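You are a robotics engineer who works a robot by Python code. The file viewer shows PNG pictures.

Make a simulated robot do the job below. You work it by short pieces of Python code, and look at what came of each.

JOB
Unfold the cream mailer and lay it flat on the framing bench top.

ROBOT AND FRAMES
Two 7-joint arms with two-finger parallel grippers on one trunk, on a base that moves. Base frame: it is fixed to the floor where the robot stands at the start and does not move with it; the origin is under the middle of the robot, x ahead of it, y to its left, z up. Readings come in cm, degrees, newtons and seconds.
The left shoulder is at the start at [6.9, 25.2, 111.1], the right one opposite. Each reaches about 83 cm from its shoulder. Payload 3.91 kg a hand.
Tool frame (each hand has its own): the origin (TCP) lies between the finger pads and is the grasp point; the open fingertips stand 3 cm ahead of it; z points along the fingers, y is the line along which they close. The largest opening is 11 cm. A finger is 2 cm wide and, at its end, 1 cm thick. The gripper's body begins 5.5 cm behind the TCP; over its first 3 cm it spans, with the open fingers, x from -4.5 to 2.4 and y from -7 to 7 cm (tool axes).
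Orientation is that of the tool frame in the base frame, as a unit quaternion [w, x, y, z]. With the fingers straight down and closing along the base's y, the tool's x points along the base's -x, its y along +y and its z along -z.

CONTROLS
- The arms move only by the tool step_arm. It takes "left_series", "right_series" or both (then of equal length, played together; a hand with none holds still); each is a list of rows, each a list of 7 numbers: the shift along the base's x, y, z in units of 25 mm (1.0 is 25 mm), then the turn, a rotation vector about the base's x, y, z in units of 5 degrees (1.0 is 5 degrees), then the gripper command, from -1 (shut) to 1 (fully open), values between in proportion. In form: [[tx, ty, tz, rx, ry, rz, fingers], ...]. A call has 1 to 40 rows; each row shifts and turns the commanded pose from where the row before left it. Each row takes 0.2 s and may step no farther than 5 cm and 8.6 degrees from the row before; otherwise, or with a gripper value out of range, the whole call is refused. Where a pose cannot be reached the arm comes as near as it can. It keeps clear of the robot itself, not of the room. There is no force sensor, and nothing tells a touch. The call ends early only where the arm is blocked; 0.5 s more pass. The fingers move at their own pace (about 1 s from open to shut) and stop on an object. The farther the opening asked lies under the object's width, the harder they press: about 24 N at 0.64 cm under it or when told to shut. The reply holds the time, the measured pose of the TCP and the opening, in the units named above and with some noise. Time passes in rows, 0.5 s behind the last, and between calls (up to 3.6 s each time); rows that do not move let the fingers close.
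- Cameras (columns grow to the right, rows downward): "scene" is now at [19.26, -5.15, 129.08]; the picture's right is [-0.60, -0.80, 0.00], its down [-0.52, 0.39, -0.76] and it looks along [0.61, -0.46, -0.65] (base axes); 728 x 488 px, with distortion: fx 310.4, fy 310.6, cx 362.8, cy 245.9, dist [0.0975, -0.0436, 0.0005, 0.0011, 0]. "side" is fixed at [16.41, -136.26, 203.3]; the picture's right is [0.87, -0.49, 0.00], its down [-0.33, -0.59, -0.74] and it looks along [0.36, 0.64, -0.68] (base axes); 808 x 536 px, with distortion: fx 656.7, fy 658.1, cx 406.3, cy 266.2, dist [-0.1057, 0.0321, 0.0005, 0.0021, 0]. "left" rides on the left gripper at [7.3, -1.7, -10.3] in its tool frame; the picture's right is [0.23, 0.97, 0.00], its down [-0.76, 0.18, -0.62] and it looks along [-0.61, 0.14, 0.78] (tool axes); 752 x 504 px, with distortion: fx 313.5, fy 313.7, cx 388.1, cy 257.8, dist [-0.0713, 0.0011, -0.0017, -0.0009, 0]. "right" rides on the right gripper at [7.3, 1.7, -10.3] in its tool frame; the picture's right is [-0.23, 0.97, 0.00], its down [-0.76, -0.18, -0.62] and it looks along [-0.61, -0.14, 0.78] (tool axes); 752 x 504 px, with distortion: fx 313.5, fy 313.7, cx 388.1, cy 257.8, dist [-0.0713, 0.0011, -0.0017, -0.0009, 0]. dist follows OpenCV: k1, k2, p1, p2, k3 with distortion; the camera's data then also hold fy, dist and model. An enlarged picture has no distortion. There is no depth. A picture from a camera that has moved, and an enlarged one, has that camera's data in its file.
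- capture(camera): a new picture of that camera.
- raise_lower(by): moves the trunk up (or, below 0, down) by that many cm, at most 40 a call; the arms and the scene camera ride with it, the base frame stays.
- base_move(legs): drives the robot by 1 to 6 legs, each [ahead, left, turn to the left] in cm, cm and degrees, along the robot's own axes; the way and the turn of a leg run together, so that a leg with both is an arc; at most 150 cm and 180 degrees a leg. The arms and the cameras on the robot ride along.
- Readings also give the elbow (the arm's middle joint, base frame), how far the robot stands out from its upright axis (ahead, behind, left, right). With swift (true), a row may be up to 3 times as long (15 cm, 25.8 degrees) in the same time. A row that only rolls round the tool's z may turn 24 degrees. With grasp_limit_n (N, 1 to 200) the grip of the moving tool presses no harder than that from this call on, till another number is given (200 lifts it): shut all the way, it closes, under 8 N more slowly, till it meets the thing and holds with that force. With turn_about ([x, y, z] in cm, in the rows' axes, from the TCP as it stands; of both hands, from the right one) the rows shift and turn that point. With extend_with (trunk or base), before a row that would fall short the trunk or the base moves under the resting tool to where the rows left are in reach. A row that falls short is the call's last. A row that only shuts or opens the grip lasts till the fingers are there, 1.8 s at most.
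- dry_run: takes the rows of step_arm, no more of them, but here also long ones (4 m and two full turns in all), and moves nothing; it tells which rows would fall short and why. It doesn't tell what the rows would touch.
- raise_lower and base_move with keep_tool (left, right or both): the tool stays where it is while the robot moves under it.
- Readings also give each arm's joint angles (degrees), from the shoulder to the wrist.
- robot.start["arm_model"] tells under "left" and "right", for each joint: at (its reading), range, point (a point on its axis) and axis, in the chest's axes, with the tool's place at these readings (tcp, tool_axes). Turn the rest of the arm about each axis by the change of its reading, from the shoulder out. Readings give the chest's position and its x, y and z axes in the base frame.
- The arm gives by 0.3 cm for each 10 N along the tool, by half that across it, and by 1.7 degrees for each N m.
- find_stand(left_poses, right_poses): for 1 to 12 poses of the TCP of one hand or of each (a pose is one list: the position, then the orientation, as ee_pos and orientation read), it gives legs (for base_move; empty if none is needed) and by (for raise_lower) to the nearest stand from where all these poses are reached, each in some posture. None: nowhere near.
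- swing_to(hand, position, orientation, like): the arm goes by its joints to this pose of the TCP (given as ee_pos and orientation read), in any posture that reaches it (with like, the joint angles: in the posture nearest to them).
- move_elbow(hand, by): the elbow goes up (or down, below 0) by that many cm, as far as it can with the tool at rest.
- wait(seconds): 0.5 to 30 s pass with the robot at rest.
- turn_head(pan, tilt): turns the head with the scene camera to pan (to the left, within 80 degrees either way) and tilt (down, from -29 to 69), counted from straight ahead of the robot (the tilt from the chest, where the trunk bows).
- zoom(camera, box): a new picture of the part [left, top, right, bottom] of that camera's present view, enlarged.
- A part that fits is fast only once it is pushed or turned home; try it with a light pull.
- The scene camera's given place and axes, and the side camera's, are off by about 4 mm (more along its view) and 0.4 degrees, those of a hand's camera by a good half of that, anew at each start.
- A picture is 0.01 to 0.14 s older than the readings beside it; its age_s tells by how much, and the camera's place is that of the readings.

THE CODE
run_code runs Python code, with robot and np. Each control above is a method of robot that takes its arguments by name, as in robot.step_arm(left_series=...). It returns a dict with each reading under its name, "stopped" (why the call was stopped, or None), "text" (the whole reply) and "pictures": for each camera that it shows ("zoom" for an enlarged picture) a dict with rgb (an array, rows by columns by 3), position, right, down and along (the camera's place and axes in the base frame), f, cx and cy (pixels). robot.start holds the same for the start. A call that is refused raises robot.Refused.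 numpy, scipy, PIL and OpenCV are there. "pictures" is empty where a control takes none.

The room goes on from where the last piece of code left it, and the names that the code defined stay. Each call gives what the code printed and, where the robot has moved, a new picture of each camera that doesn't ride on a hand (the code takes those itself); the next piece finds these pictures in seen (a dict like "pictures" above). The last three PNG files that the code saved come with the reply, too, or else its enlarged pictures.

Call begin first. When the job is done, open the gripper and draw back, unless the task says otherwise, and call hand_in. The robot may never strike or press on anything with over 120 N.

Request:
begin()

```text
The code runs in /workdir/runs/start0.
t: 0.0
left_ee_pos: [43.24, -2.37, 107.6]
left_orientation: [0.0, -0.001, 1.0, 0.001]
left_opening: 10.99
left_joint angles: [132.9, 8.9, -79.2, 93.9, -75.1, 101.6, -92.1]
left_elbow: [39.26, 27.7, 119.49]
right_ee_pos: [31.86, -38.25, 110.15]
right_orientation: [0.001, 0.001, 1.0, 0.0]
right_opening: 11.01
right_joint angles: [39.4, 109.0, 16.4, 128.2, 121.8, -98.3, 41.6]
right_elbow: [7.77, -56.41, 122.67]
trunk travel left (down, up): [-37.5, 13.9]
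robot x, y, heading: [-0.05, -0.12, 0.0]
stands out: [48.3, 30.0, 33.4, 64.2]
chest position: [5.1, 0.01, 112.07]
chest axes: [[0.8749, 0.0, -0.4843], [0.0, 1.0, 0.0], [0.4843, 0.0, 0.8749]]
head pan, tilt: [-36.9, 40.2]
at 0 s; pictures: scene, side
```

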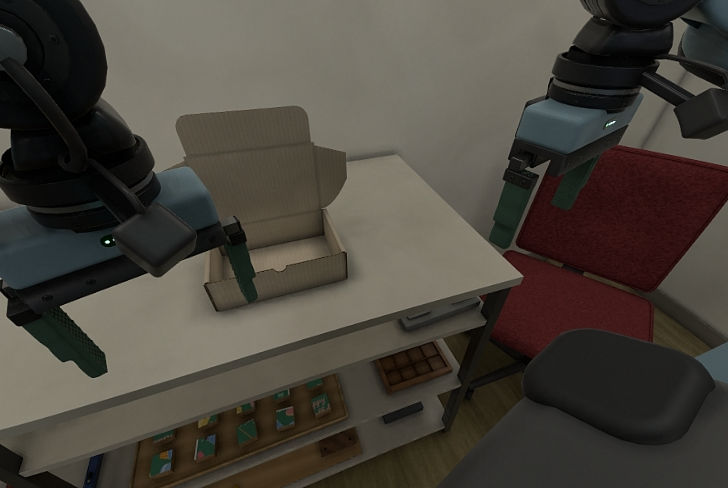

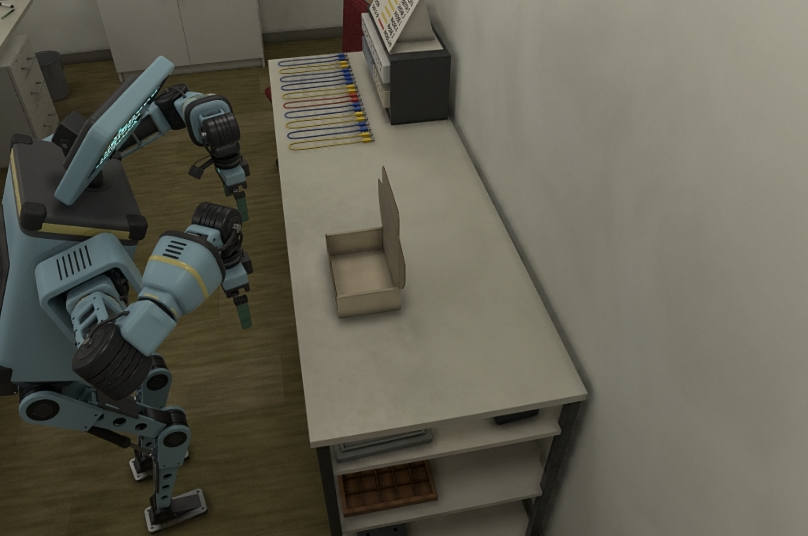

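```python
print(robot.start.keys())
print(robot.start['arm_model'])
r=robot.zoom(camera='scene', box=[150,90,390,330])
print(r['text'])
r=robot.zoom(camera='side', box=[290,150,450,330])
print({k:v for k,v in r['pictures']['zoom'].items() if k!='rgb'})
```

```text
dict_keys(['stopped', 'text', 't', 'left_ee_pos', 'left_orientation', 'left_opening', 'left_joint angles', 'left_elbow', 'right_ee_pos', 'right_orientation', 'right_opening', 'right_joint angles', 'right_elbow', 'trunk travel left (down, up)', 'robot x, y, heading', 'stands out', 'chest position', 'chest axes', 'head pan, tilt', 'pictures', 'arm_model'])
{'left': {'at': [132.92, 8.93, -79.2, 93.85, -75.09, 101.65, -92.14], 'range': [[-66.0, 170.0], [-23.0, 147.0], [-147.0, 147.0], [2.0, 144.0], [-164.0, 164.0], [-115.0, 115.0], [-172.0, 172.0]], 'point': [[2.0, 18.2, 0.0], [2.0, 25.2, 0.0], [9.22, 26.75, 6.72], [26.03, 27.45, 23.11], [27.55, 18.1, 27.1], [26.2, -2.34, 31.18], [28.87, -2.34, 26.36]], 'axis': [[0.0, -1.0, 0.0], [-0.681, 0.0, 0.7323], [-0.7234, -0.1552, -0.6728], [0.6903, -0.1852, -0.6995], [0.0646, 0.9786, -0.1953], [0.8741, 0.039, 0.4843], [-0.4846, 0.0003, 0.8747]], 'slides': [False, False, False, False, False, False, False], 'tcp': [35.41, -2.35, 14.56], 'tool_axes': [[-0.8747, -0.0017, -0.4846], [-0.0013, 1.0, -0.0011], [0.4846, -0.0003, -0.8747]]}, 'right': {'at': [39.44, 108.98, 16.4, 128.2, 121.75, -98.33, 41.58], 'range': [[-66.0, 170.0], [-23.0, 147.0], [-147.0, 147.0], [2.0, 144.0], [-164.0, 164.0], [-115.0, 115.0], [-172.0, 172.0]], 'point': [[2.0, -18.2, 0.0], [2.0, -25.2, 0.0], [-0.06, -34.64, 2.51], [-3.16, -56.4, 10.81], [3.08, -52.0, 17.68], [15.12, -38.27, 27.83], [17.79, -38.27, 23.02]], 'axis': [[0.0, -1.0, 0.0], [-0.7723, 0.0, -0.6353], [-0.2066, -0.9456, 0.2511], [-0.7944, 0.312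, 0.5211], [0.5766, 0.657, 0.4857], [0.5804, -0.7478, 0.3225], [0.4855, -0.0003, -0.8742]], 'slides': [False, False, False, False, False, False, False], 'tcp': [24.35, -38.28, 11.22], 'tool_axes': [[-0.8742, -0.0004, -0.4855], [-0.0002, 1.0, -0.0004], [0.4855, -0.0003, -0.8742]]}}
2.06 times; it has an f, cx and cy of its own
{'position': array([  16.41, -136.26,  203.3 ]), 'right': array([ 0.872 , -0.4895,  0.    ]), 'down': array([-0.3308, -0.5893, -0.7371]), 'along': array([ 0.3608,  0.6427, -0.6758]), 'f': 1957.0, 'cx': 513.3, 'cy': 347.9, 'age_s': 0.057}
at 0 s; pictures: 002_zoom.png, 003_zoom.png
```

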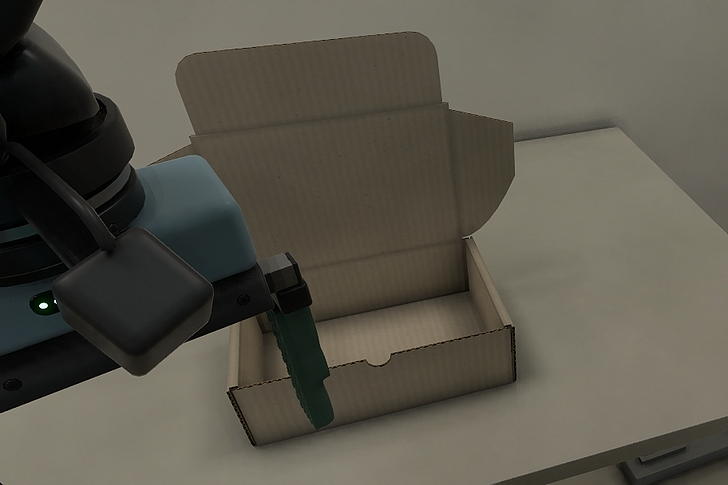

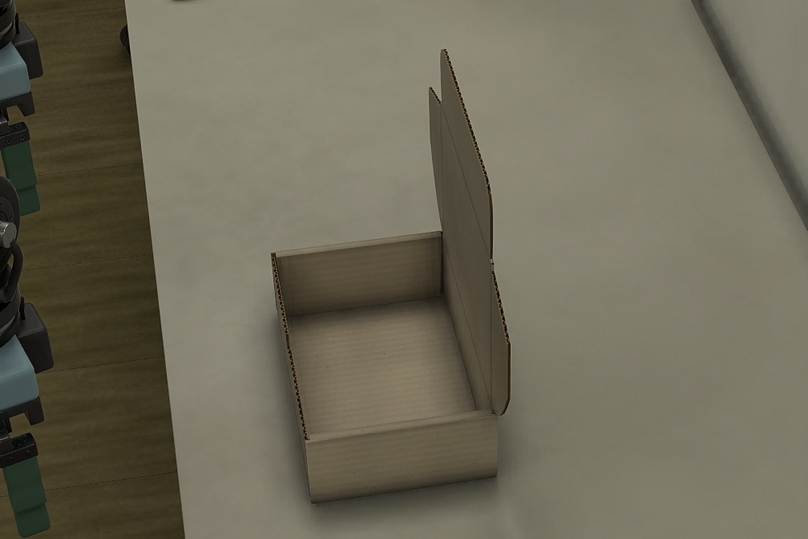

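```python
import cv2, numpy as np
from PIL import Image
from scipy.spatial.transform import Rotation as R
np.set_printoptions(precision=2, suppress=True, linewidth=150)
P0=robot.start['pictures']
for k in P0: print(k,{a:b for a,b in P0[k].items() if a!='rgb'})
def Kd(p):
    K=np.array([[p['f'],0,p['cx']],[0,p.get('fy',p['f']),p['cy']],[0,0,1.]])
    d=np.array(p.get('dist',[0,0,0,0,0]),float)
    return K,d
def ray(p,uv):
    K,d=Kd(p)
    n=cv2.undistortPointsIter(np.array([[uv]],float),K,d,None,None,(3,100,1e-9))[0,0]
    v=n[0]*np.array(p['right'])+n[1]*np.array(p['down'])+np.array(p['along'])
    return np.array(p['position'],float),v/np.linalg.norm(v)
def proj(p,X):
    K,d=Kd(p)
    X=np.atleast_2d(np.array(X,float))-np.array(p['position'])
    C=np.stack([X@np.array(p['right']),X@np.array(p['down']),X@np.array(p['along'])],1)
    uv,_=cv2.projectPoints(C,np.zeros(3),np.zeros(3),K,d)
    return uv[:,0,:]
def onz(p,uv,z):
    o,v=ray(p,uv); return o+v*(z-o[2])/v[2]
def onplane(p,uv,p0,n):
    o,v=ray(p,uv); n=np.array(n,float); return o+v*((np.array(p0)-o)@n)/(v@n)
def tri(*obs):
    A=np.zeros((3,3));b=np.zeros(3);rs=[]
    for p,uv in obs:
        o,v=ray(p,uv);M=np.eye(3)-np.outer(v,v);A+=M;b+=M@o;rs.append((o,M))
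    X=np.linalg.solve(A,b)
    return X,np.array([np.linalg.norm(M@(X-o)) for o,M in rs])
zs=robot.zoom(camera='scene', box=[150,90,390,330])['pictures']['zoom']
zd=robot.zoom(camera='side', box=[290,150,450,330])['pictures']['zoom']
for n,a,b in [('front top right',(513,326),(306,439)),('front bot right',(516,380),(312,502)),('front top left',(229,389),(273,254)),('back top right',(470,237),(495,412)),('lid top right',(447,103),(493,262)),('flap',(514,122),(510,343))]:
    print(n,*tri((zs,a),(zd,b)))
print('bench corner',*tri((P0['scene'],(523,278)),(P0['side'],(310,442))))
print('bench corner',*tri((P0['scene'],(396,154)),(P0['side'],(587,394))))
```

```text
scene {'position': array([ 19.26,  -5.15, 129.08]), 'right': array([-0.6, -0.8,  0. ]), 'down': array([-0.52,  0.39, -0.76]), 'along': array([ 0.61, -0.46, -0.65]), 'f': 310.4, 'cx': 362.8, 'cy': 245.9, 'fy': 310.6, 'dist': array([ 0.1 , -0.04,  0.  ,  0.  ,  0.  ]), 'model': 'radial', 'age_s': 0.038}
right {'position': array([ 24.57, -36.54, 120.31]), 'right': array([0.23, 0.97, 0.  ]), 'down': array([ 0.76, -0.18,  0.62]), 'along': array([ 0.61, -0.14, -0.78]), 'f': 313.5, 'cx': 388.1, 'cy': 257.8, 'fy': 313.7, 'dist': array([-0.07,  0.  , -0.  , -0.  ,  0.  ]), 'model': 'radial', 'age_s': 0.044}
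left {'position': array([ 35.83,  -4.05, 118.  ]), 'right': array([-0.23,  0.97, -0.  ]), 'down': array([0.76, 0.18, 0.62]), 'along': array([ 0.61,  0.14, -0.78]), 'f': 313.5, 'cx': 388.1, 'cy': 257.8, 'fy': 313.7, 'dist': array([-0.07,  0.  , -0.  , -0.  ,  0.  ]), 'model': 'radial', 'age_s': 0.039}
side {'position': array([  16.41, -136.26,  203.3 ]), 'right': array([ 0.87, -0.49,  0.  ]), 'down': array([-0.33, -0.59, -0.74]), 'along': array([ 0.36,  0.64, -0.68]), 'f': 656.7, 'cx': 406.3, 'cy': 266.2, 'fy': 658.1, 'dist': array([-0.11,  0.03,  0.  ,  0.  ,  0.  ]), 'model': 'radial', 'age_s': 0.057}
front top right [ 56.98 -29.45  89.68] [0.08 0.08]
front bot right [ 56.96 -29.55  82.33] [0.15 0.15]
front top left [64.59 -5.97 89.48] [0.3 0.3]
back top right [ 72.09 -34.13  89.66] [0.19 0.19]
lid top right [ 72.49 -33.2  105.03] [0.15 0.15]
flap [ 70.52 -39.43 102.24] [0.1 0.1]
bench corner [ 36.1  -58.98  81.78] [0.06 0.06]
bench corner [ 96.46 -78.16  82.03] [0.45 0.45]
at 0 s; pictures: 004_zoom.png, 005_zoom.png
```

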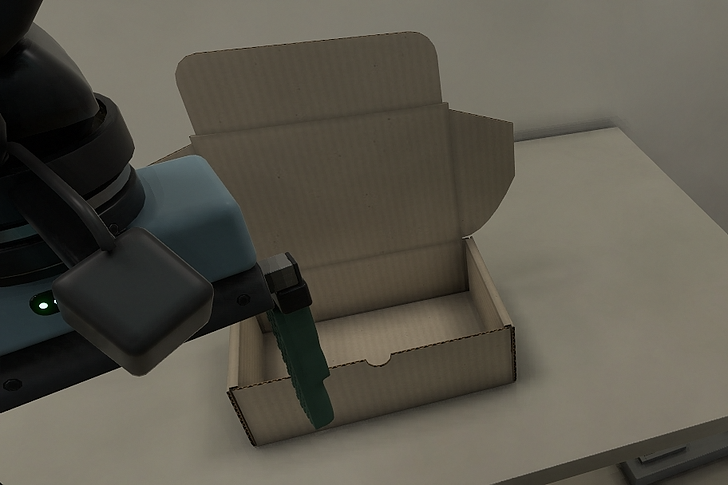

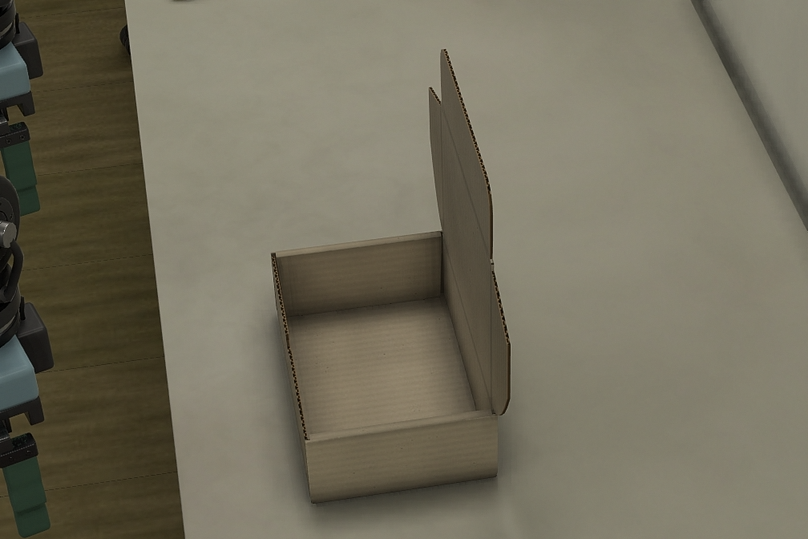

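```python
def save(p,name,scale=1):
    im=Image.fromarray(p['rgb'] if isinstance(p,dict) else p)
    if scale!=1: im=im.resize((int(im.width*scale),int(im.height*scale)),Image.LANCZOS)
    im.save(name+'.png')
def cap(c,name=None):
    p=robot.capture(camera=c)['pictures'][c]
    if name: save(p,name)
    return p
pl=cap('left','l');pr=cap('right','r')
```

```text
at 0 s; pictures: l.png, r.png
```

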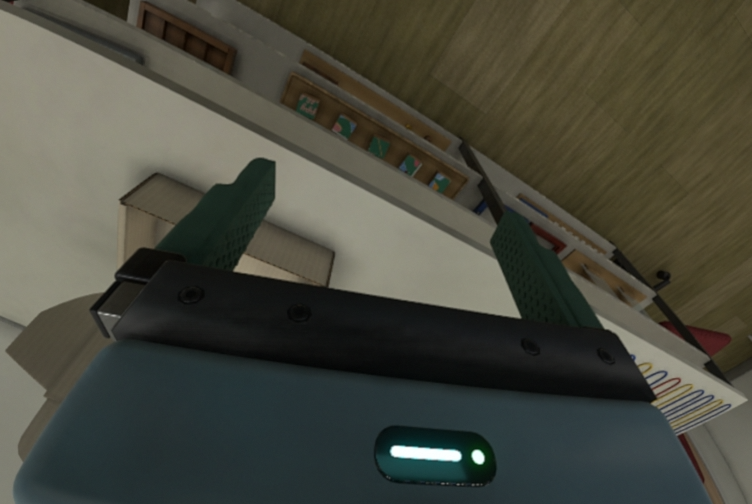

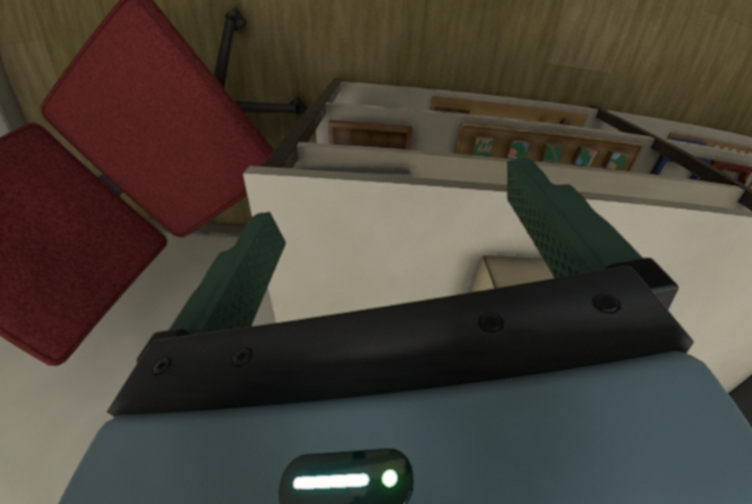

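```python
S=dict(robot.start)
def upd(r):
    for k,v in r.items():
        if k not in('pictures',): S[k]=v
    if r.get('stopped'): print('STOPPED:',r['stopped'])
    return r
def q2R(q): return R.from_quat([q[1],q[2],q[3],q[0]])
def R2q(r):
    q=r.as_quat(); return [float(q[3]),float(q[0]),float(q[1]),float(q[2])]
def pose(h): return np.array(S[h+'_ee_pos'],float), q2R(S[h+'_orientation'])
GR={'left':1.0,'right':1.0}
def rows_between(p0,r0,p1,r1,g,n=None,vs=2.5,ws=7.0):
    d=np.array(p1)-p0; w=(r1*r0.inv()).as_rotvec(degrees=True)
    if n is None: n=max(1,int(np.ceil(max(np.linalg.norm(d)/vs,np.linalg.norm(w)/ws))))
    return [[*map(float,d/n/2.5),*map(float,w/n/5),float(g)] for _ in range(n)]
DOWN=q2R([0,0,1,0])
p,r=pose('left')
rows=rows_between(p,r,[34,32,112],DOWN,1)
print(robot.dry_run(left_series=rows)['text'])
res=upd(robot.step_arm(left_series=rows)); print(res['text']); print(res['pictures'].keys())
res=upd(robot.base_move(legs=[[0,0,-17.5]])); print(res['text'])
res=upd(robot.turn_head(pan=0,tilt=25)); print(res['text'])
```

```text
every row is in reach
t: 3.5
left_ee_pos: [33.78, 32.04, 112.08]
left_orientation: [0.001, -0.001, 1.0, 0.0]
left_opening: 10.99
left_joint angles: [141.1, 70.5, -73.5, 126.5, -59.7, 114.1, -116.1]
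left_elbow: [19.19, 55.69, 117.01]
right_ee_pos: [31.85, -38.23, 110.16]
right_orientation: [0.001, 0.001, 1.0, 0.0]
right_opening: 11.01
right_joint angles: [39.4, 108.9, 16.3, 128.3, 121.7, -98.3, 41.6]
right_elbow: [7.77, -56.41, 122.67]
left joints allow a turn about the tool's z of: [50.0, -290.0]
trunk travel left (down, up): [-37.5, 13.9]
robot x, y, heading: [-0.05, -0.12, 0.0]
stands out: [38.7, 29.9, 62.7, 64.2]
chest position: [5.12, 0.03, 112.21]
chest axes: [[0.8754, -0.0001, -0.4834], [0.0001, 1.0, -0.0001], [0.4834, 0.0001, 0.8754]]
head pan, tilt: [-36.9, 40.2]
dict_keys([])
t: 4.7
left_ee_pos: [41.93, 20.53, 112.1]
left_orientation: [0.001, 0.15, 0.989, 0.001]
left_opening: 10.99
left_joint angles: [141.1, 70.2, -73.6, 126.4, -59.7, 114.2, -116.0]
left_elbow: [35.15, 47.5, 117.44]
right_ee_pos: [19.0, -46.04, 110.01]
right_orientation: [0.002, 0.151, 0.989, 0.001]
right_opening: 11.01
right_joint angles: [39.5, 108.8, 16.3, 128.3, 121.6, -98.3, 41.6]
right_elbow: [-9.57, -56.14, 123.01]
trunk travel left (down, up): [-37.6, 13.9]
robot x, y, heading: [0.04, -0.16, -17.4]
stands out: [38.8, 29.9, 62.6, 64.3]
chest position: [4.88, -1.56, 112.11]
chest axes: [[0.8355, -0.2612, -0.4834], [0.2986, 0.9544, 0.0003], [0.4613, -0.1445, 0.8754]]
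head pan, tilt: [-36.9, 40.2]
t: 6.2
left_ee_pos: [41.95, 20.55, 112.09]
left_orientation: [0.0, 0.15, 0.989, 0.0]
left_opening: 10.99
left_joint angles: [141.1, 70.3, -73.5, 126.5, -59.7, 114.1, -116.0]
left_elbow: [35.15, 47.5, 117.44]
right_ee_pos: [19.01, -46.02, 110.02]
right_orientation: [0.001, 0.151, 0.988, 0.0]
right_opening: 11.01
right_joint angles: [39.4, 108.9, 16.3, 128.3, 121.7, -98.3, 41.6]
right_elbow: [-9.42, -55.92, 123.52]
trunk travel left (down, up): [-37.6, 13.9]
robot x, y, heading: [0.04, -0.16, -17.4]
stands out: [38.8, 29.9, 62.6, 64.3]
chest position: [4.9, -1.54, 112.11]
chest axes: [[0.8354, -0.2616, -0.4834], [0.2988, 0.9543, 0.0], [0.4613, -0.1445, 0.8754]]
head pan, tilt: [0.1, 25.0]
at 6 s; pictures: scene, side
```

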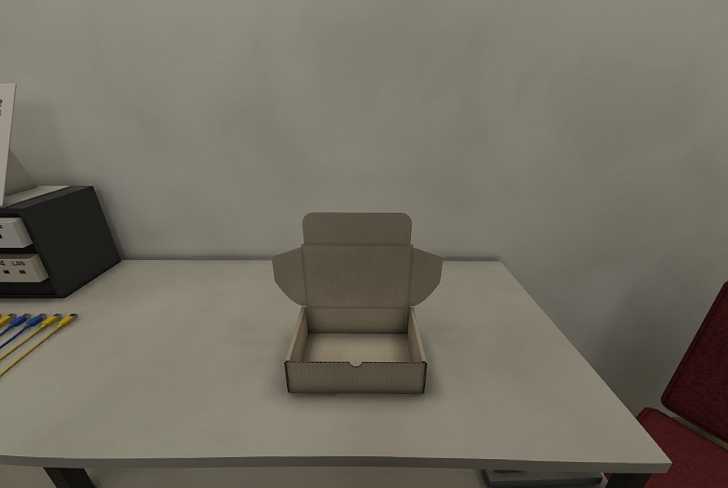

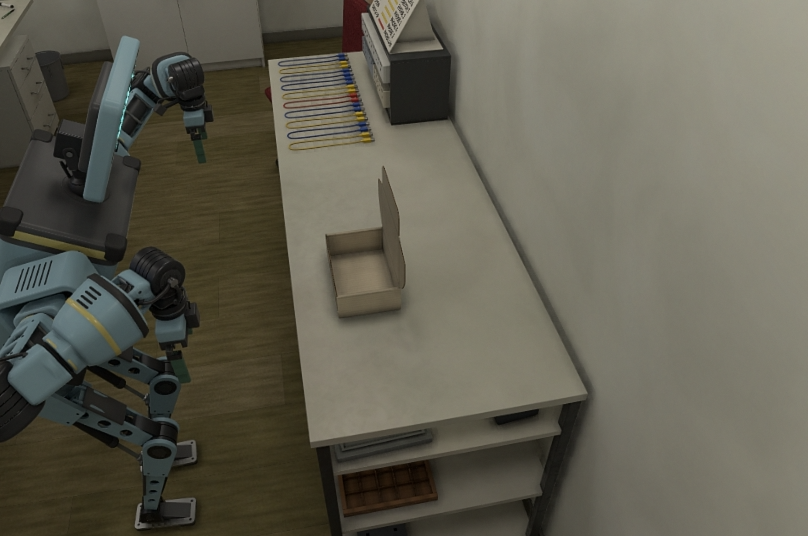

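```python
sc1=seen['scene']
res=upd(robot.base_move(legs=[[22,1,0]])); print(res['text'])
res=upd(robot.turn_head(pan=0,tilt=48))
sc=cap('scene'); print({k:v for k,v in sc.items() if k!='rgb'})
def zoom(c,box,name=None):
    p=robot.zoom(camera=c,box=[int(b) for b in box])['pictures']['zoom']
    if name: save(p,name)
    return p
def zoomat(c,X,half,name=None):
    p=cap(c); u,v=proj(p,X)[0]; H,W=p['rgb'].shape[:2]
    hw=half; hh=half*H/W
    u=np.clip(u,hw,W-hw); v=np.clip(v,hh,H-hh)
    return zoom(c,[u-hw,v-hh,u+hw,v+hh],name)
z1=zoomat('scene',[68.3,-20.1,88],130,'a')
```

```text
t: 8.2
left_ee_pos: [63.6, 14.63, 112.14]
left_orientation: [0.0, 0.151, 0.989, 0.0]
left_opening: 10.99
left_joint angles: [141.1, 70.3, -73.5, 126.5, -59.7, 114.1, -116.0]
left_elbow: [56.97, 41.35, 117.27]
right_ee_pos: [40.74, -51.9, 110.07]
right_orientation: [0.001, 0.151, 0.988, 0.0]
right_opening: 11.01
right_joint angles: [39.4, 108.9, 16.3, 128.3, 121.6, -98.3, 41.6]
right_elbow: [11.9, -62.06, 122.94]
trunk travel left (down, up): [-37.6, 13.9]
robot x, y, heading: [21.97, -5.85, -17.8]
stands out: [38.9, 29.9, 62.7, 64.2]
chest position: [26.59, -7.38, 112.1]
chest axes: [[0.8347, -0.2627, -0.484], [0.3002, 0.9539, -0.0001], [0.4617, -0.1452, 0.875]]
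head pan, tilt: [0.1, 25.0]
{'position': array([ 41.14, -11.92, 128.05]), 'right': array([-0.3 , -0.95,  0.  ]), 'down': array([-0.71,  0.22, -0.67]), 'along': array([ 0.64, -0.2 , -0.74]), 'f': 310.4, 'cx': 362.8, 'cy': 245.9, 'fy': 310.6, 'dist': array([ 0.1 , -0.04,  0.  ,  0.  ,  0.  ]), 'model': 'radial', 'age_s': 0.036}
at 9 s; pictures: scene, side, a.png
```

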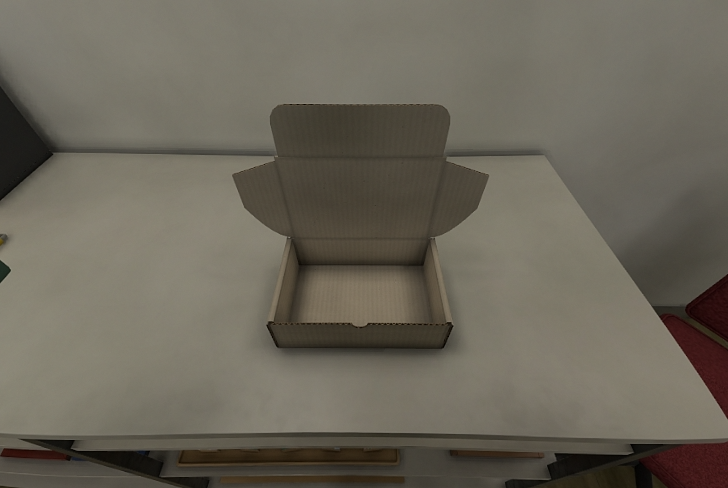

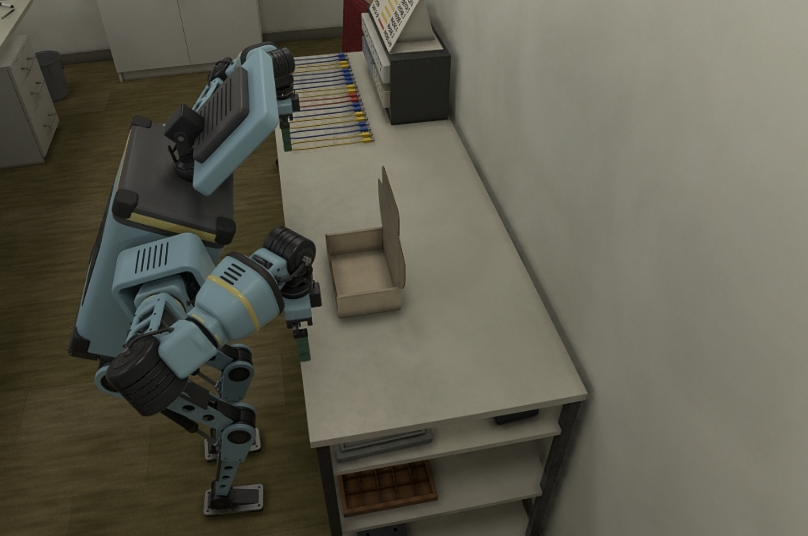

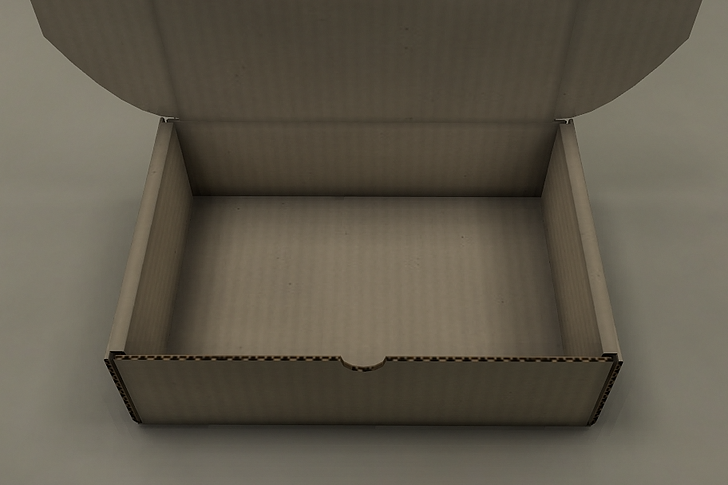

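```python
za=zoom('scene',[250,270,370,350],'a')
zb=zoom('scene',[360,270,480,350],'b')
zc=zoom('scene',[250,215,370,295],'c')
```

```text
at 9 s; pictures: a.png, b.png, c.png
```

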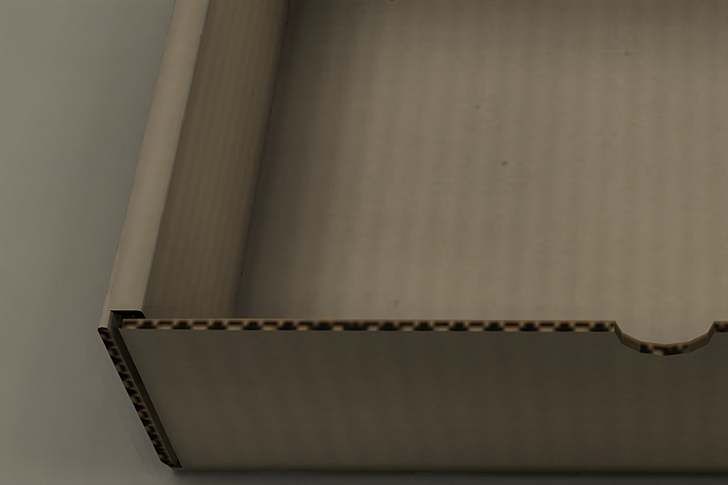

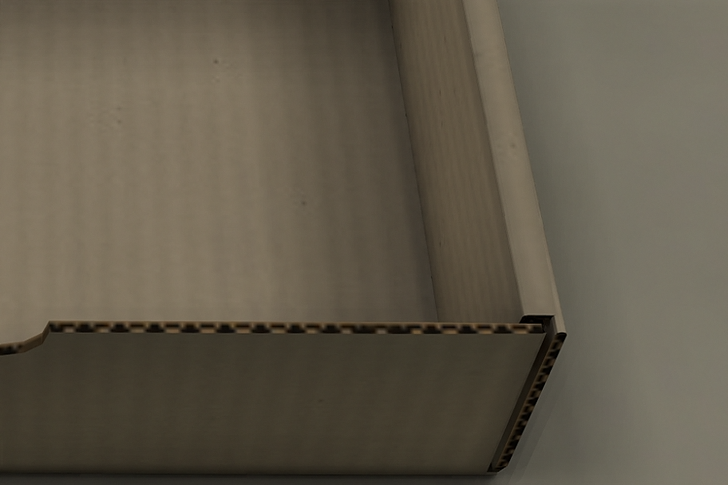

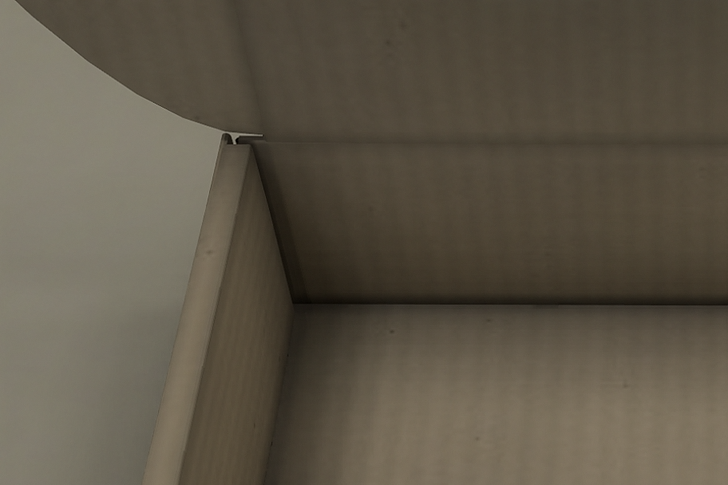

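```python
zd2=zoom('scene',[360,215,480,295],'a')
ze=zoom('side',[305,210,440,300],'b')
zf=zoom('side',[305,245,440,335],'c')
```

```text
at 9 s; pictures: a.png, b.png, c.png
```

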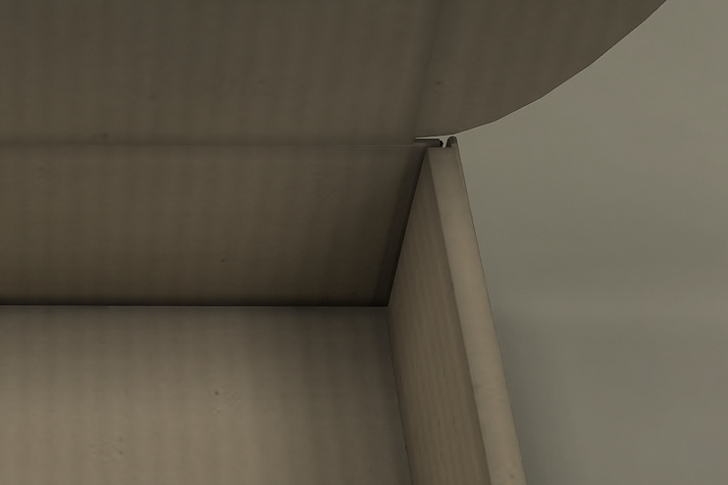

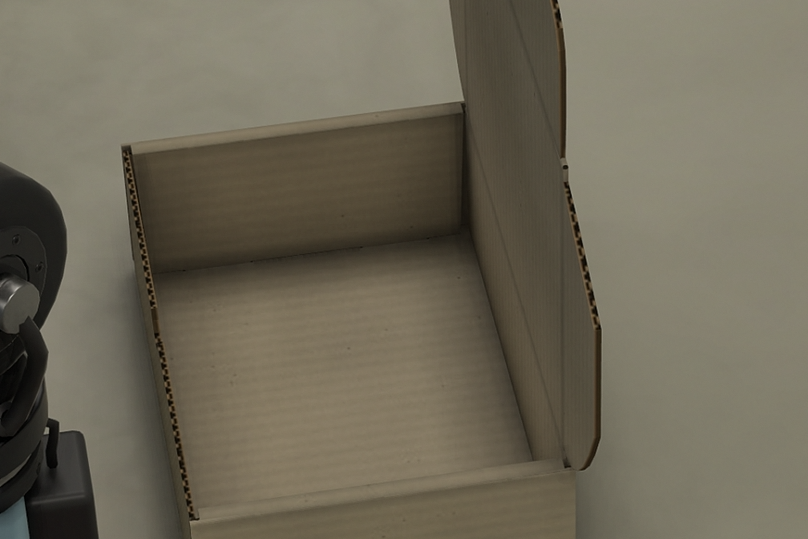

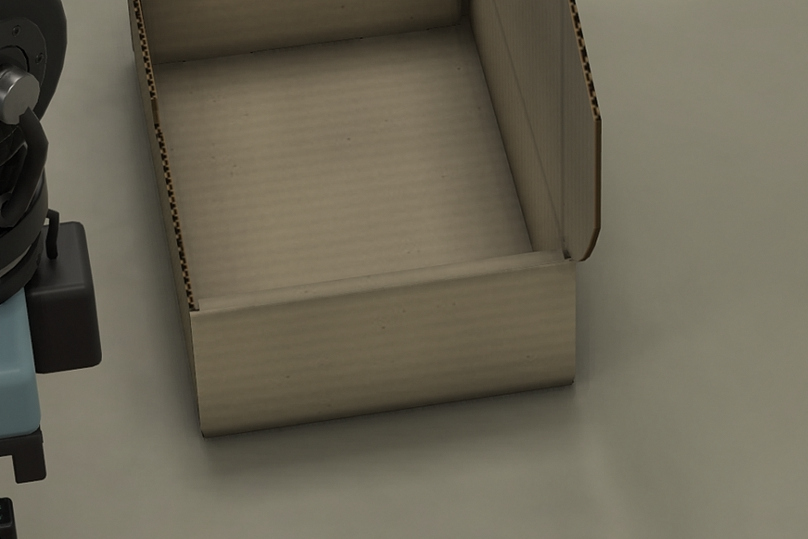

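```python
pts={'FL top outer':[(za,(99,329)),(ze,(123,146))],
 'FR top outer':[(zb,(566,335)),(zf,(190,312))],
 'FR bot':[(zb,(497,472)),(zf,(203,436))],
 'BL inner bot':[(zc,(293,303)),(ze,(462,232))],
 'BL inner top':[(zc,(250,145)),(ze,(461,112))],
 'BR top outer':[(zd2,(457,138)),(zf,(576,262))],
 'FL inner top':[(za,(143,312)),(ze,(133,154))],
}
X={}
for n,o in pts.items():
    X[n],e=tri(*o); print(n,X[n],e)
d=X['FL top outer']-X['FR top outer']; print(np.linalg.norm(d),np.degrees(np.arctan2(d[1],d[0]))-90)
d=X['BR top outer']-X['FR top outer']; print(np.linalg.norm(d),np.degrees(np.arctan2(d[1],d[0])))
yaw=-17.7
RW=R.from_euler('z',yaw,degrees=True)
O=(X['FL top outer']+X['BR top outer'])/2; O[2]=0
print(O)
def toW(p): return RW.inv().apply(np.array(p,float)-O)
def toB(p): return RW.apply(np.array(p,float))+O
for n in X: print(n,toW(X[n]))
for h in('left','right'): print(h,toW(S[h+'_ee_pos']))
print(toW([21.97,-5.85,0]), toW([36.1,-58.98,81.8]),toW([96.46,-78.16,82]))
```

```text
FL top outer [64.61 -5.64 89.19] [0.2 0.2]
FR top outer [ 56.85 -29.56  89.64] [0.07 0.07]
FR bot [ 56.97 -29.5   82.18] [0.15 0.15]
BL inner bot [ 78.89 -11.46  82.56] [0.37 0.37]
BL inner top [ 79.02 -11.33  89.62] [0.29 0.29]
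BR top outer [ 72.19 -34.55  89.56] [0.2 0.2]
FL inner top [64.65 -6.65 89.41] [0.17 0.17]
25.155360776958112 -17.964174550938495
16.128226300064895 -18.01408758690642
[ 68.4  -20.09   0.  ]
FL top outer [-8.01 12.62 89.19]
FR top outer [ -8.12 -12.53  89.64]
FR bot [ -8.03 -12.44  82.18]
BL inner bot [ 7.36 11.41 82.56]
BL inner top [ 7.46 11.58 89.62]
BR top outer [  8.01 -12.62  89.56]
FL inner top [-7.66 11.67 89.41]
left [-15.16  31.6  112.18]
right [-16.71 -38.73 110.09]
[-48.56  -0.55   0.  ] [-18.95 -46.87  81.8 ] [ 44.38 -46.79  82.  ]
at 9 s; pictures: none, as the robot has not moved
```

```python
from scipy.optimize import least_squares
AM=robot.start['arm_model']
def fk(h,q,full=False):
    m=AM[h]; Rm=np.eye(3); t=np.zeros(3); P=[]
    for i in range(7):
        a=np.array(m['axis'][i]);a=a/np.linalg.norm(a);p=np.array(m['point'][i])
        P.append(Rm@p+t)
        Ri=R.from_rotvec(a*np.radians(q[i]-m['at'][i])).as_matrix()
        t=Rm@(p-Ri@p)+t; Rm=Rm@Ri
    C=np.array(S['chest axes']).T; c=np.array(S['chest position'])
    pos=C@(Rm@np.array(m['tcp'])+t)+c; rot=C@Rm@np.array(m['tool_axes']).T
    if full: return pos,rot,np.array([C@x+c for x in P])
    return pos,rot
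for h in('left','right'):
    p,r,P=fk(h,S[h+'_joint angles'],True); print(p,S[h+'_ee_pos'],R2q(R.from_matrix(r))); print(toW(P))
def ori(z,x):
    z=np.array(z,float);z/=np.linalg.norm(z);x=np.array(x,float);x-=z*(x@z);x/=np.linalg.norm(x)
    return R.from_matrix(np.stack([x,np.cross(z,x),z],1))
def ik(h,pW,rW,q0=None,n=12,seed=0):
    rg=np.array(AM[h]['range']);mid=rg.mean(1);hw=(rg[:,1]-rg[:,0])/2
    pB=toB(pW);rB=(RW*rW).as_matrix();rng=np.random.default_rng(seed);out=[]
    def f(q):
        p,r=fk(h,q)
        return np.r_[(p-pB)*3,R.from_matrix(r@rB.T).as_rotvec()*150,((q-mid)/hw)**3*0.5]
    starts=[np.clip(q0,rg[:,0]+1,rg[:,1]-1)] if q0 is not None else [mid+hw*rng.uniform(-.8,.8,7) for _ in range(n)]
    for s in starts:
        o=least_squares(f,s,bounds=(rg[:,0],rg[:,1]),max_nfev=60)
        e=np.linalg.norm(o.fun[:6])
        if e<0.5 and not any(np.abs(o.x-x[0]).max()<15 for x in out):
            out.append((o.x,np.min(hw-np.abs(o.x-mid)),toW(fk(h,o.x,True)[2][3])))
    return sorted(out,key=lambda a:-a[1])
import time;t=time.time()
for h,s in(('left',1),('right',-1)):
    for nm,x in(('cam near',[-1,0,0]),('cam out',[0,s,0]),('cam in',[0,-s,0]),('cam far',[1,0,0])):
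        print(h,nm)
        for o in ik(h,[0,10*s,92],ori([0,0,-1],x),n=8)[:3]: print('   ',*[np.round(a) for a in o])
print(time.time()-t)
```

```text
[ 63.56  14.58 112.17] [63.57, 14.62, 112.18] [0.0009952500748620415, 0.15145362456998654, 0.9884637154659021, -0.0005406378143190222]
[[-42.05  17.6  111.14]
 [-42.08  24.6  111.14]
 [-39.    34.01 112.42]
 [-29.62  55.01 117.19]
 [-23.62  48.67 122.61]
 [-15.2   31.58 131.17]
 [-15.19  31.57 125.66]]
[ 40.56 -51.9  110.06] [40.71, -51.91, 110.09] [0.0002513862750813903, 0.15132954305933435, 0.9884833360577411, 2.3206739788206444e-05]
[[-41.9  -18.8  111.14]
 [-41.87 -25.8  111.14]
 [-42.42 -35.25 114.32]
 [-41.02 -57.02 123.05]
 [-32.25 -52.57 126.03]
 [-16.87 -38.77 129.06]
 [-16.87 -38.76 123.56]]
left cam near
    [ 125.   29.  -98.  103.  -86.   84. -107.] 31.0 [-12.  38. 114.]
    [123.  29. -95. 103.  93. -86.  73.] 29.0 [-12.  38. 113.]
left cam out
    [ 130.   28. -104.  103.  -83.   79.  163.] 9.0 [-12.  38. 116.]
left cam in
    [125.  29. -98. 103. -86.  84. -17.] 31.0 [-12.  38. 114.]
    [124.  29. -97. 103.  94. -85. 163.] 9.0 [-12.  38. 114.]
left cam far
    [125.  29. -98. 103. -86.  84.  73.] 31.0 [-12.  38. 114.]
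    [ 121.   30.  -92.  103.   91.  -88. -107.] 27.0 [-12.  39. 112.]
right cam near
    [ 125.   28.  -98.  103.  -86.   84. -106.] 31.0 [-11. -39. 114.]
    [123.  28. -95. 103.  93. -86.  74.] 29.0 [-11. -39. 113.]
right cam out
    [ 139.   24. -115.  103.  -75.   70.  162.] 10.0 [-12. -37. 121.]
    [117.  28. -88. 103. -91.  91. 165.] 7.0 [-11. -39. 110.]
right cam in
    [125.  28. -98. 103. -86.  84. -16.] 31.0 [-11. -39. 114.]
    [124.  28. -97. 103.  94. -85. 164.] 8.0 [-11. -39. 114.]
right cam far
    [ 127.   28. -101.  103.  -84.   82.   74.] 33.0 [-11. -38. 115.]
    [ 121.   28.  -92.  103.   91.  -88. -106.] 27.0 [-11. -39. 112.]
10.644413232803345
at 9 s; pictures: none, as the robot has not moved
```

```python
def poseW(h):
    p,r=pose(h); return toW(p), RW.inv()*r
CMD={}
def sync(h): CMD[h]=pose(h)
sync('left');sync('right')
def path_rows(h,wps,vs=2.5,ws=7.0):
    p0,r0=CMD[h]; rows=[]; g=GR[h]
    for w in wps:
        p1=toB(w[0]) if w[0] is not None else p0; r1=RW*w[1] if w[1] is not None else r0
        if len(w)>2 and w[2] is not None: g=w[2]
        n=w[3] if len(w)>3 else None
        rows+=rows_between(p0,r0,p1,r1,g,n,vs,ws); p0,r0=p1,r1
    return rows,(p0,r0),g
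def rep(h):
    p,r=poseW(h); pc,rc=CMD[h]
    print(h,'W',p,'z',r.as_matrix()[:,2],'x',r.as_matrix()[:,0],'open',S[h+'_opening'],'err',p-toW(pc),'%.1fdeg'%np.degrees((pose(h)[1]*rc.inv()).magnitude()),'q',np.round(S[h+'_joint angles']))
def go(left=None,right=None,vs=2.5,ws=7.0,dry=False,quiet=False,**kw):
    ser={};end={}
    for h,w in(('left',left),('right',right)):
        if w is not None:
            rows,e,g=path_rows(h,w,vs,ws); ser[h]=rows; end[h]=(e,g)
    n=max(len(v) for v in ser.values())
    for h in ser: ser[h]+=[[0,0,0,0,0,0,end[h][1]]]*(n-len(ser[h]))
    if dry:
        print(n,'rows',robot.dry_run(**{h+'_series':ser[h][:40] for h in ser})['text']); return
    ok=True
    for i in range(0,n,40):
        r=upd(robot.step_arm(**{h+'_series':ser[h][i:i+40] for h in ser},**kw))
        if r.get('stopped'): ok=False; print(r['text']); break
    for h in ser:
        GR[h]=end[h][1]
        if ok: CMD[h]=end[h][0]
        else: sync(h)
        if not quiet: rep(h)
    return ok
def gcmd(w): return float(np.clip(w/11*2-1,-1,1))
NEAR=ori([0,0,-1],[-1,0,0])
LIN=ori([0,0,-1],[0,-1,0]); RIN=ori([0,0,-1],[0,1,0])
w=[([-8,15,108],LIN),([-3,3,100],LIN)]
go(left=w,dry=True)
go(left=w)
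pl=cap('left','l')
```

```text
20 rows every row is in reach
left W [ -2.76   3.25 100.1 ] z [-0.  0. -1.] x [-0. -1. -0.] open 10.99 err [0.24 0.25 0.1 ] 0.3deg q [134.  19. -95. 101. -76.  88. -10.]
at 14 s; pictures: scene, side, l.png
```

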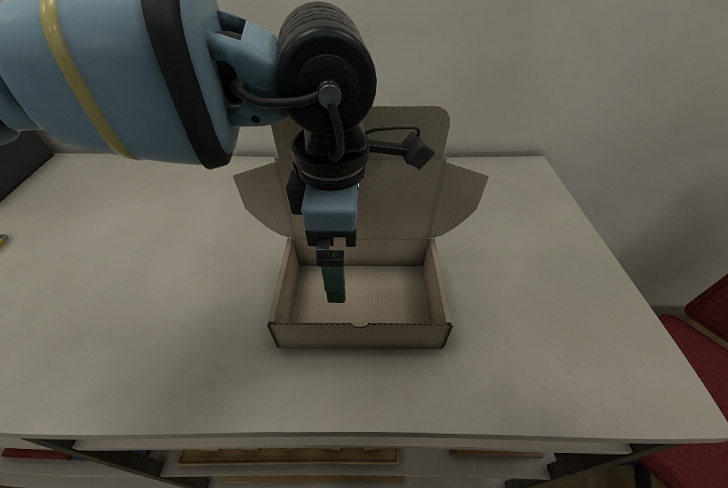

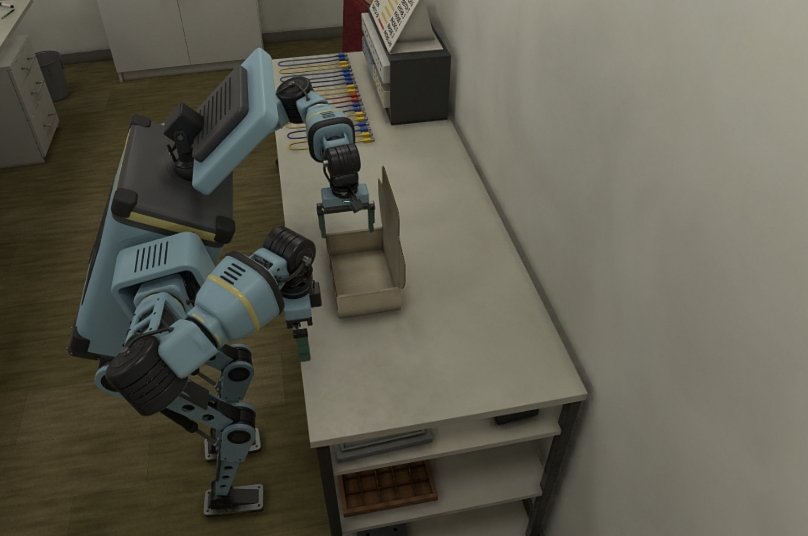

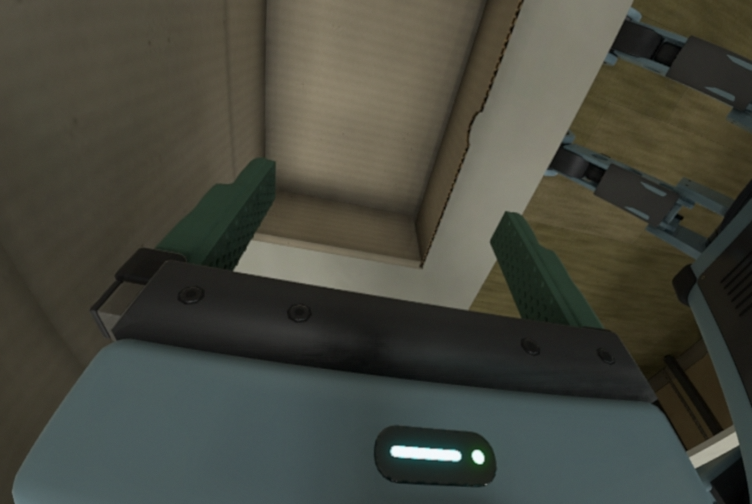

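```python
go(left=[([-2,5,93],LIN)])
pl=cap('left','l')
def zW(c,XW,half,name=None): return zoomat(c,toB(XW),half,name)
z1=zW('left',[0,11.5,84.5],130,'a')
z2=zW('left',[-4,11.5,82.5],63,'b')
```

```text
left W [-1.94  5.04 92.83] z [-0.  0. -1.] x [-0. -1. -0.] open 10.99 err [ 0.06  0.04 -0.17] 0.3deg q [ 128.   22. -101.  103.  -83.   81.  -11.]
at 15 s; pictures: scene, side, l.png, a.png, b.png
```

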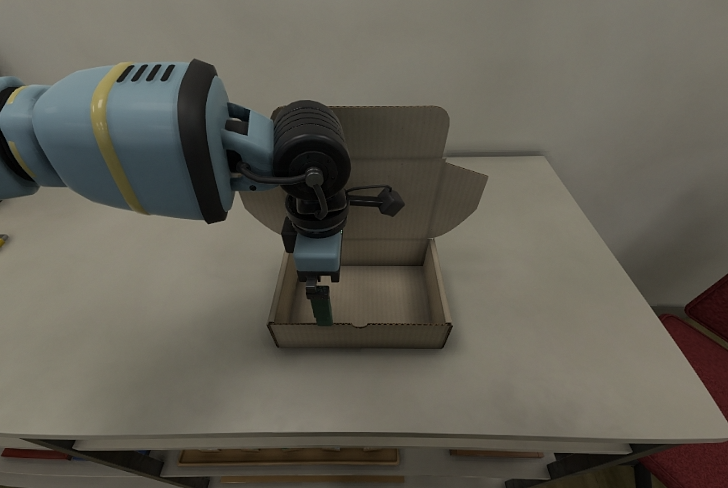

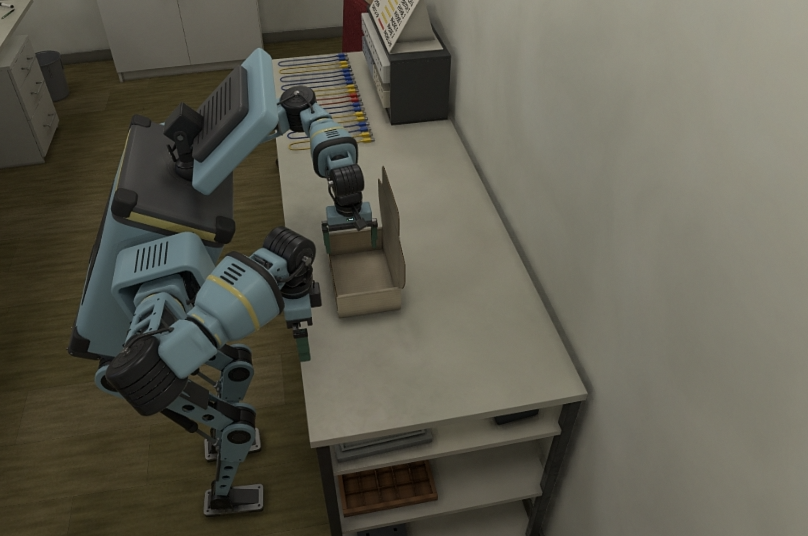

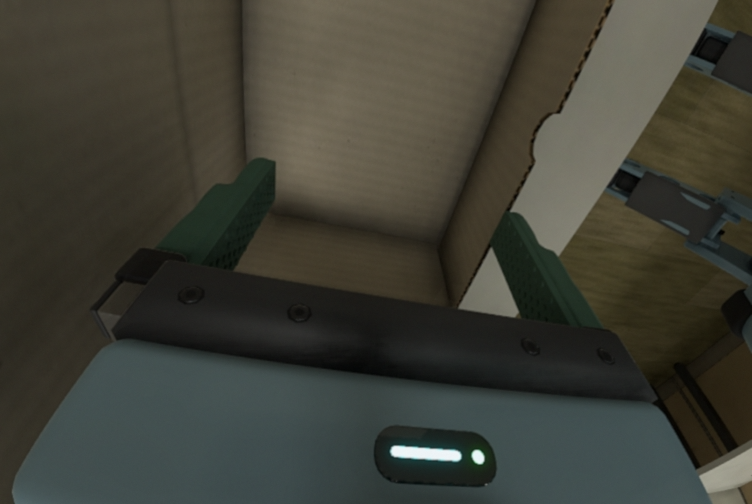

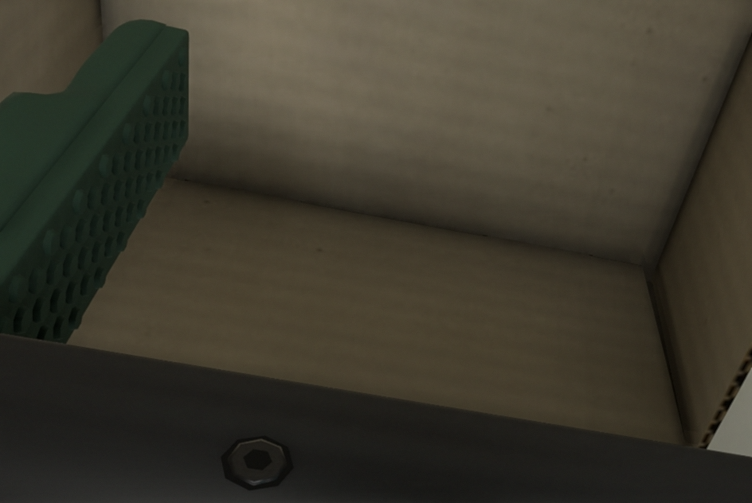

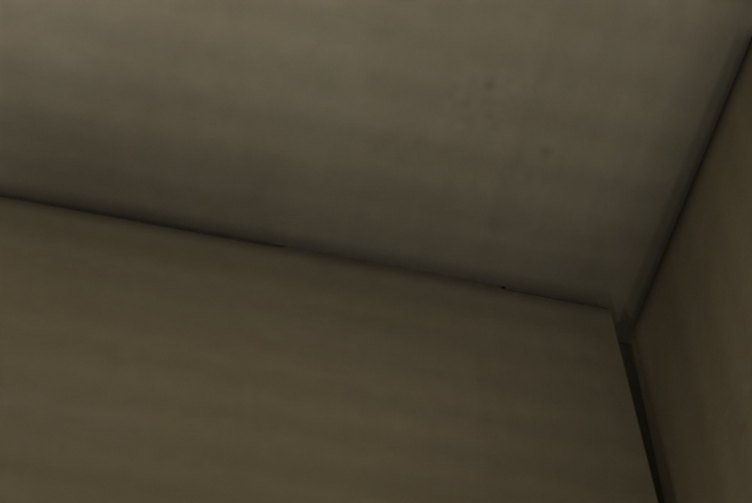

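```python
def tip2tcp(t,r,d=3.0): return np.array(t,float)-r.as_matrix()[:,2]*d
def rollx(r,a): return R.from_euler('x',a,degrees=True)*r
def rolly(r,a): return R.from_euler('y',a,degrees=True)*r
def rollz(r,a): return R.from_euler('z',a,degrees=True)*r
go(left=[([-3,8,100],LIN),([-2,14,101],NEAR),([0,12.05,96],NEAR,gcmd(4))])
ROUT=ori([0,0,-1],[0,-1,0])
RH=rollx(ROUT,18); print(RH.as_matrix())
w=[([-8,-18,106],ROUT,-1),([-2,-3,100],RH,-1)]
go(right=w,dry=True)
go(right=w)
pl=cap('left','l');pr=cap('right','r')
```

```text
left W [-0.05 12.16 96.17] z [ 0. -0. -1.] x [-1. -0. -0.] open 3.96 err [-0.05  0.11  0.17] 0.1deg q [ 127.   33.  -93.  105.  -83.   90. -109.]
[[ 0.   -1.    0.  ]
 [-0.95  0.    0.31]
 [-0.31  0.   -0.95]]
20 rows right hand would fall short: row 18, 19, 20 (row 18: joint 2 at its end (1 is at the shoulder); short by 1.0 cm and 1.0 degrees; another posture of the arm reaches the last pose; with extend_with the robot looks for a place from which the rows are in reach)
right W [ -4.12  -8.02 101.98] z [-0.    0.21 -0.98] x [ 0.   -0.98 -0.21] open 0.0 err [-2.12 -5.02  1.98] 6.0deg q [-47. 147.  90. 111. 106. -81. -12.]
at 24 s; pictures: scene, side, l.png, r.png
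```

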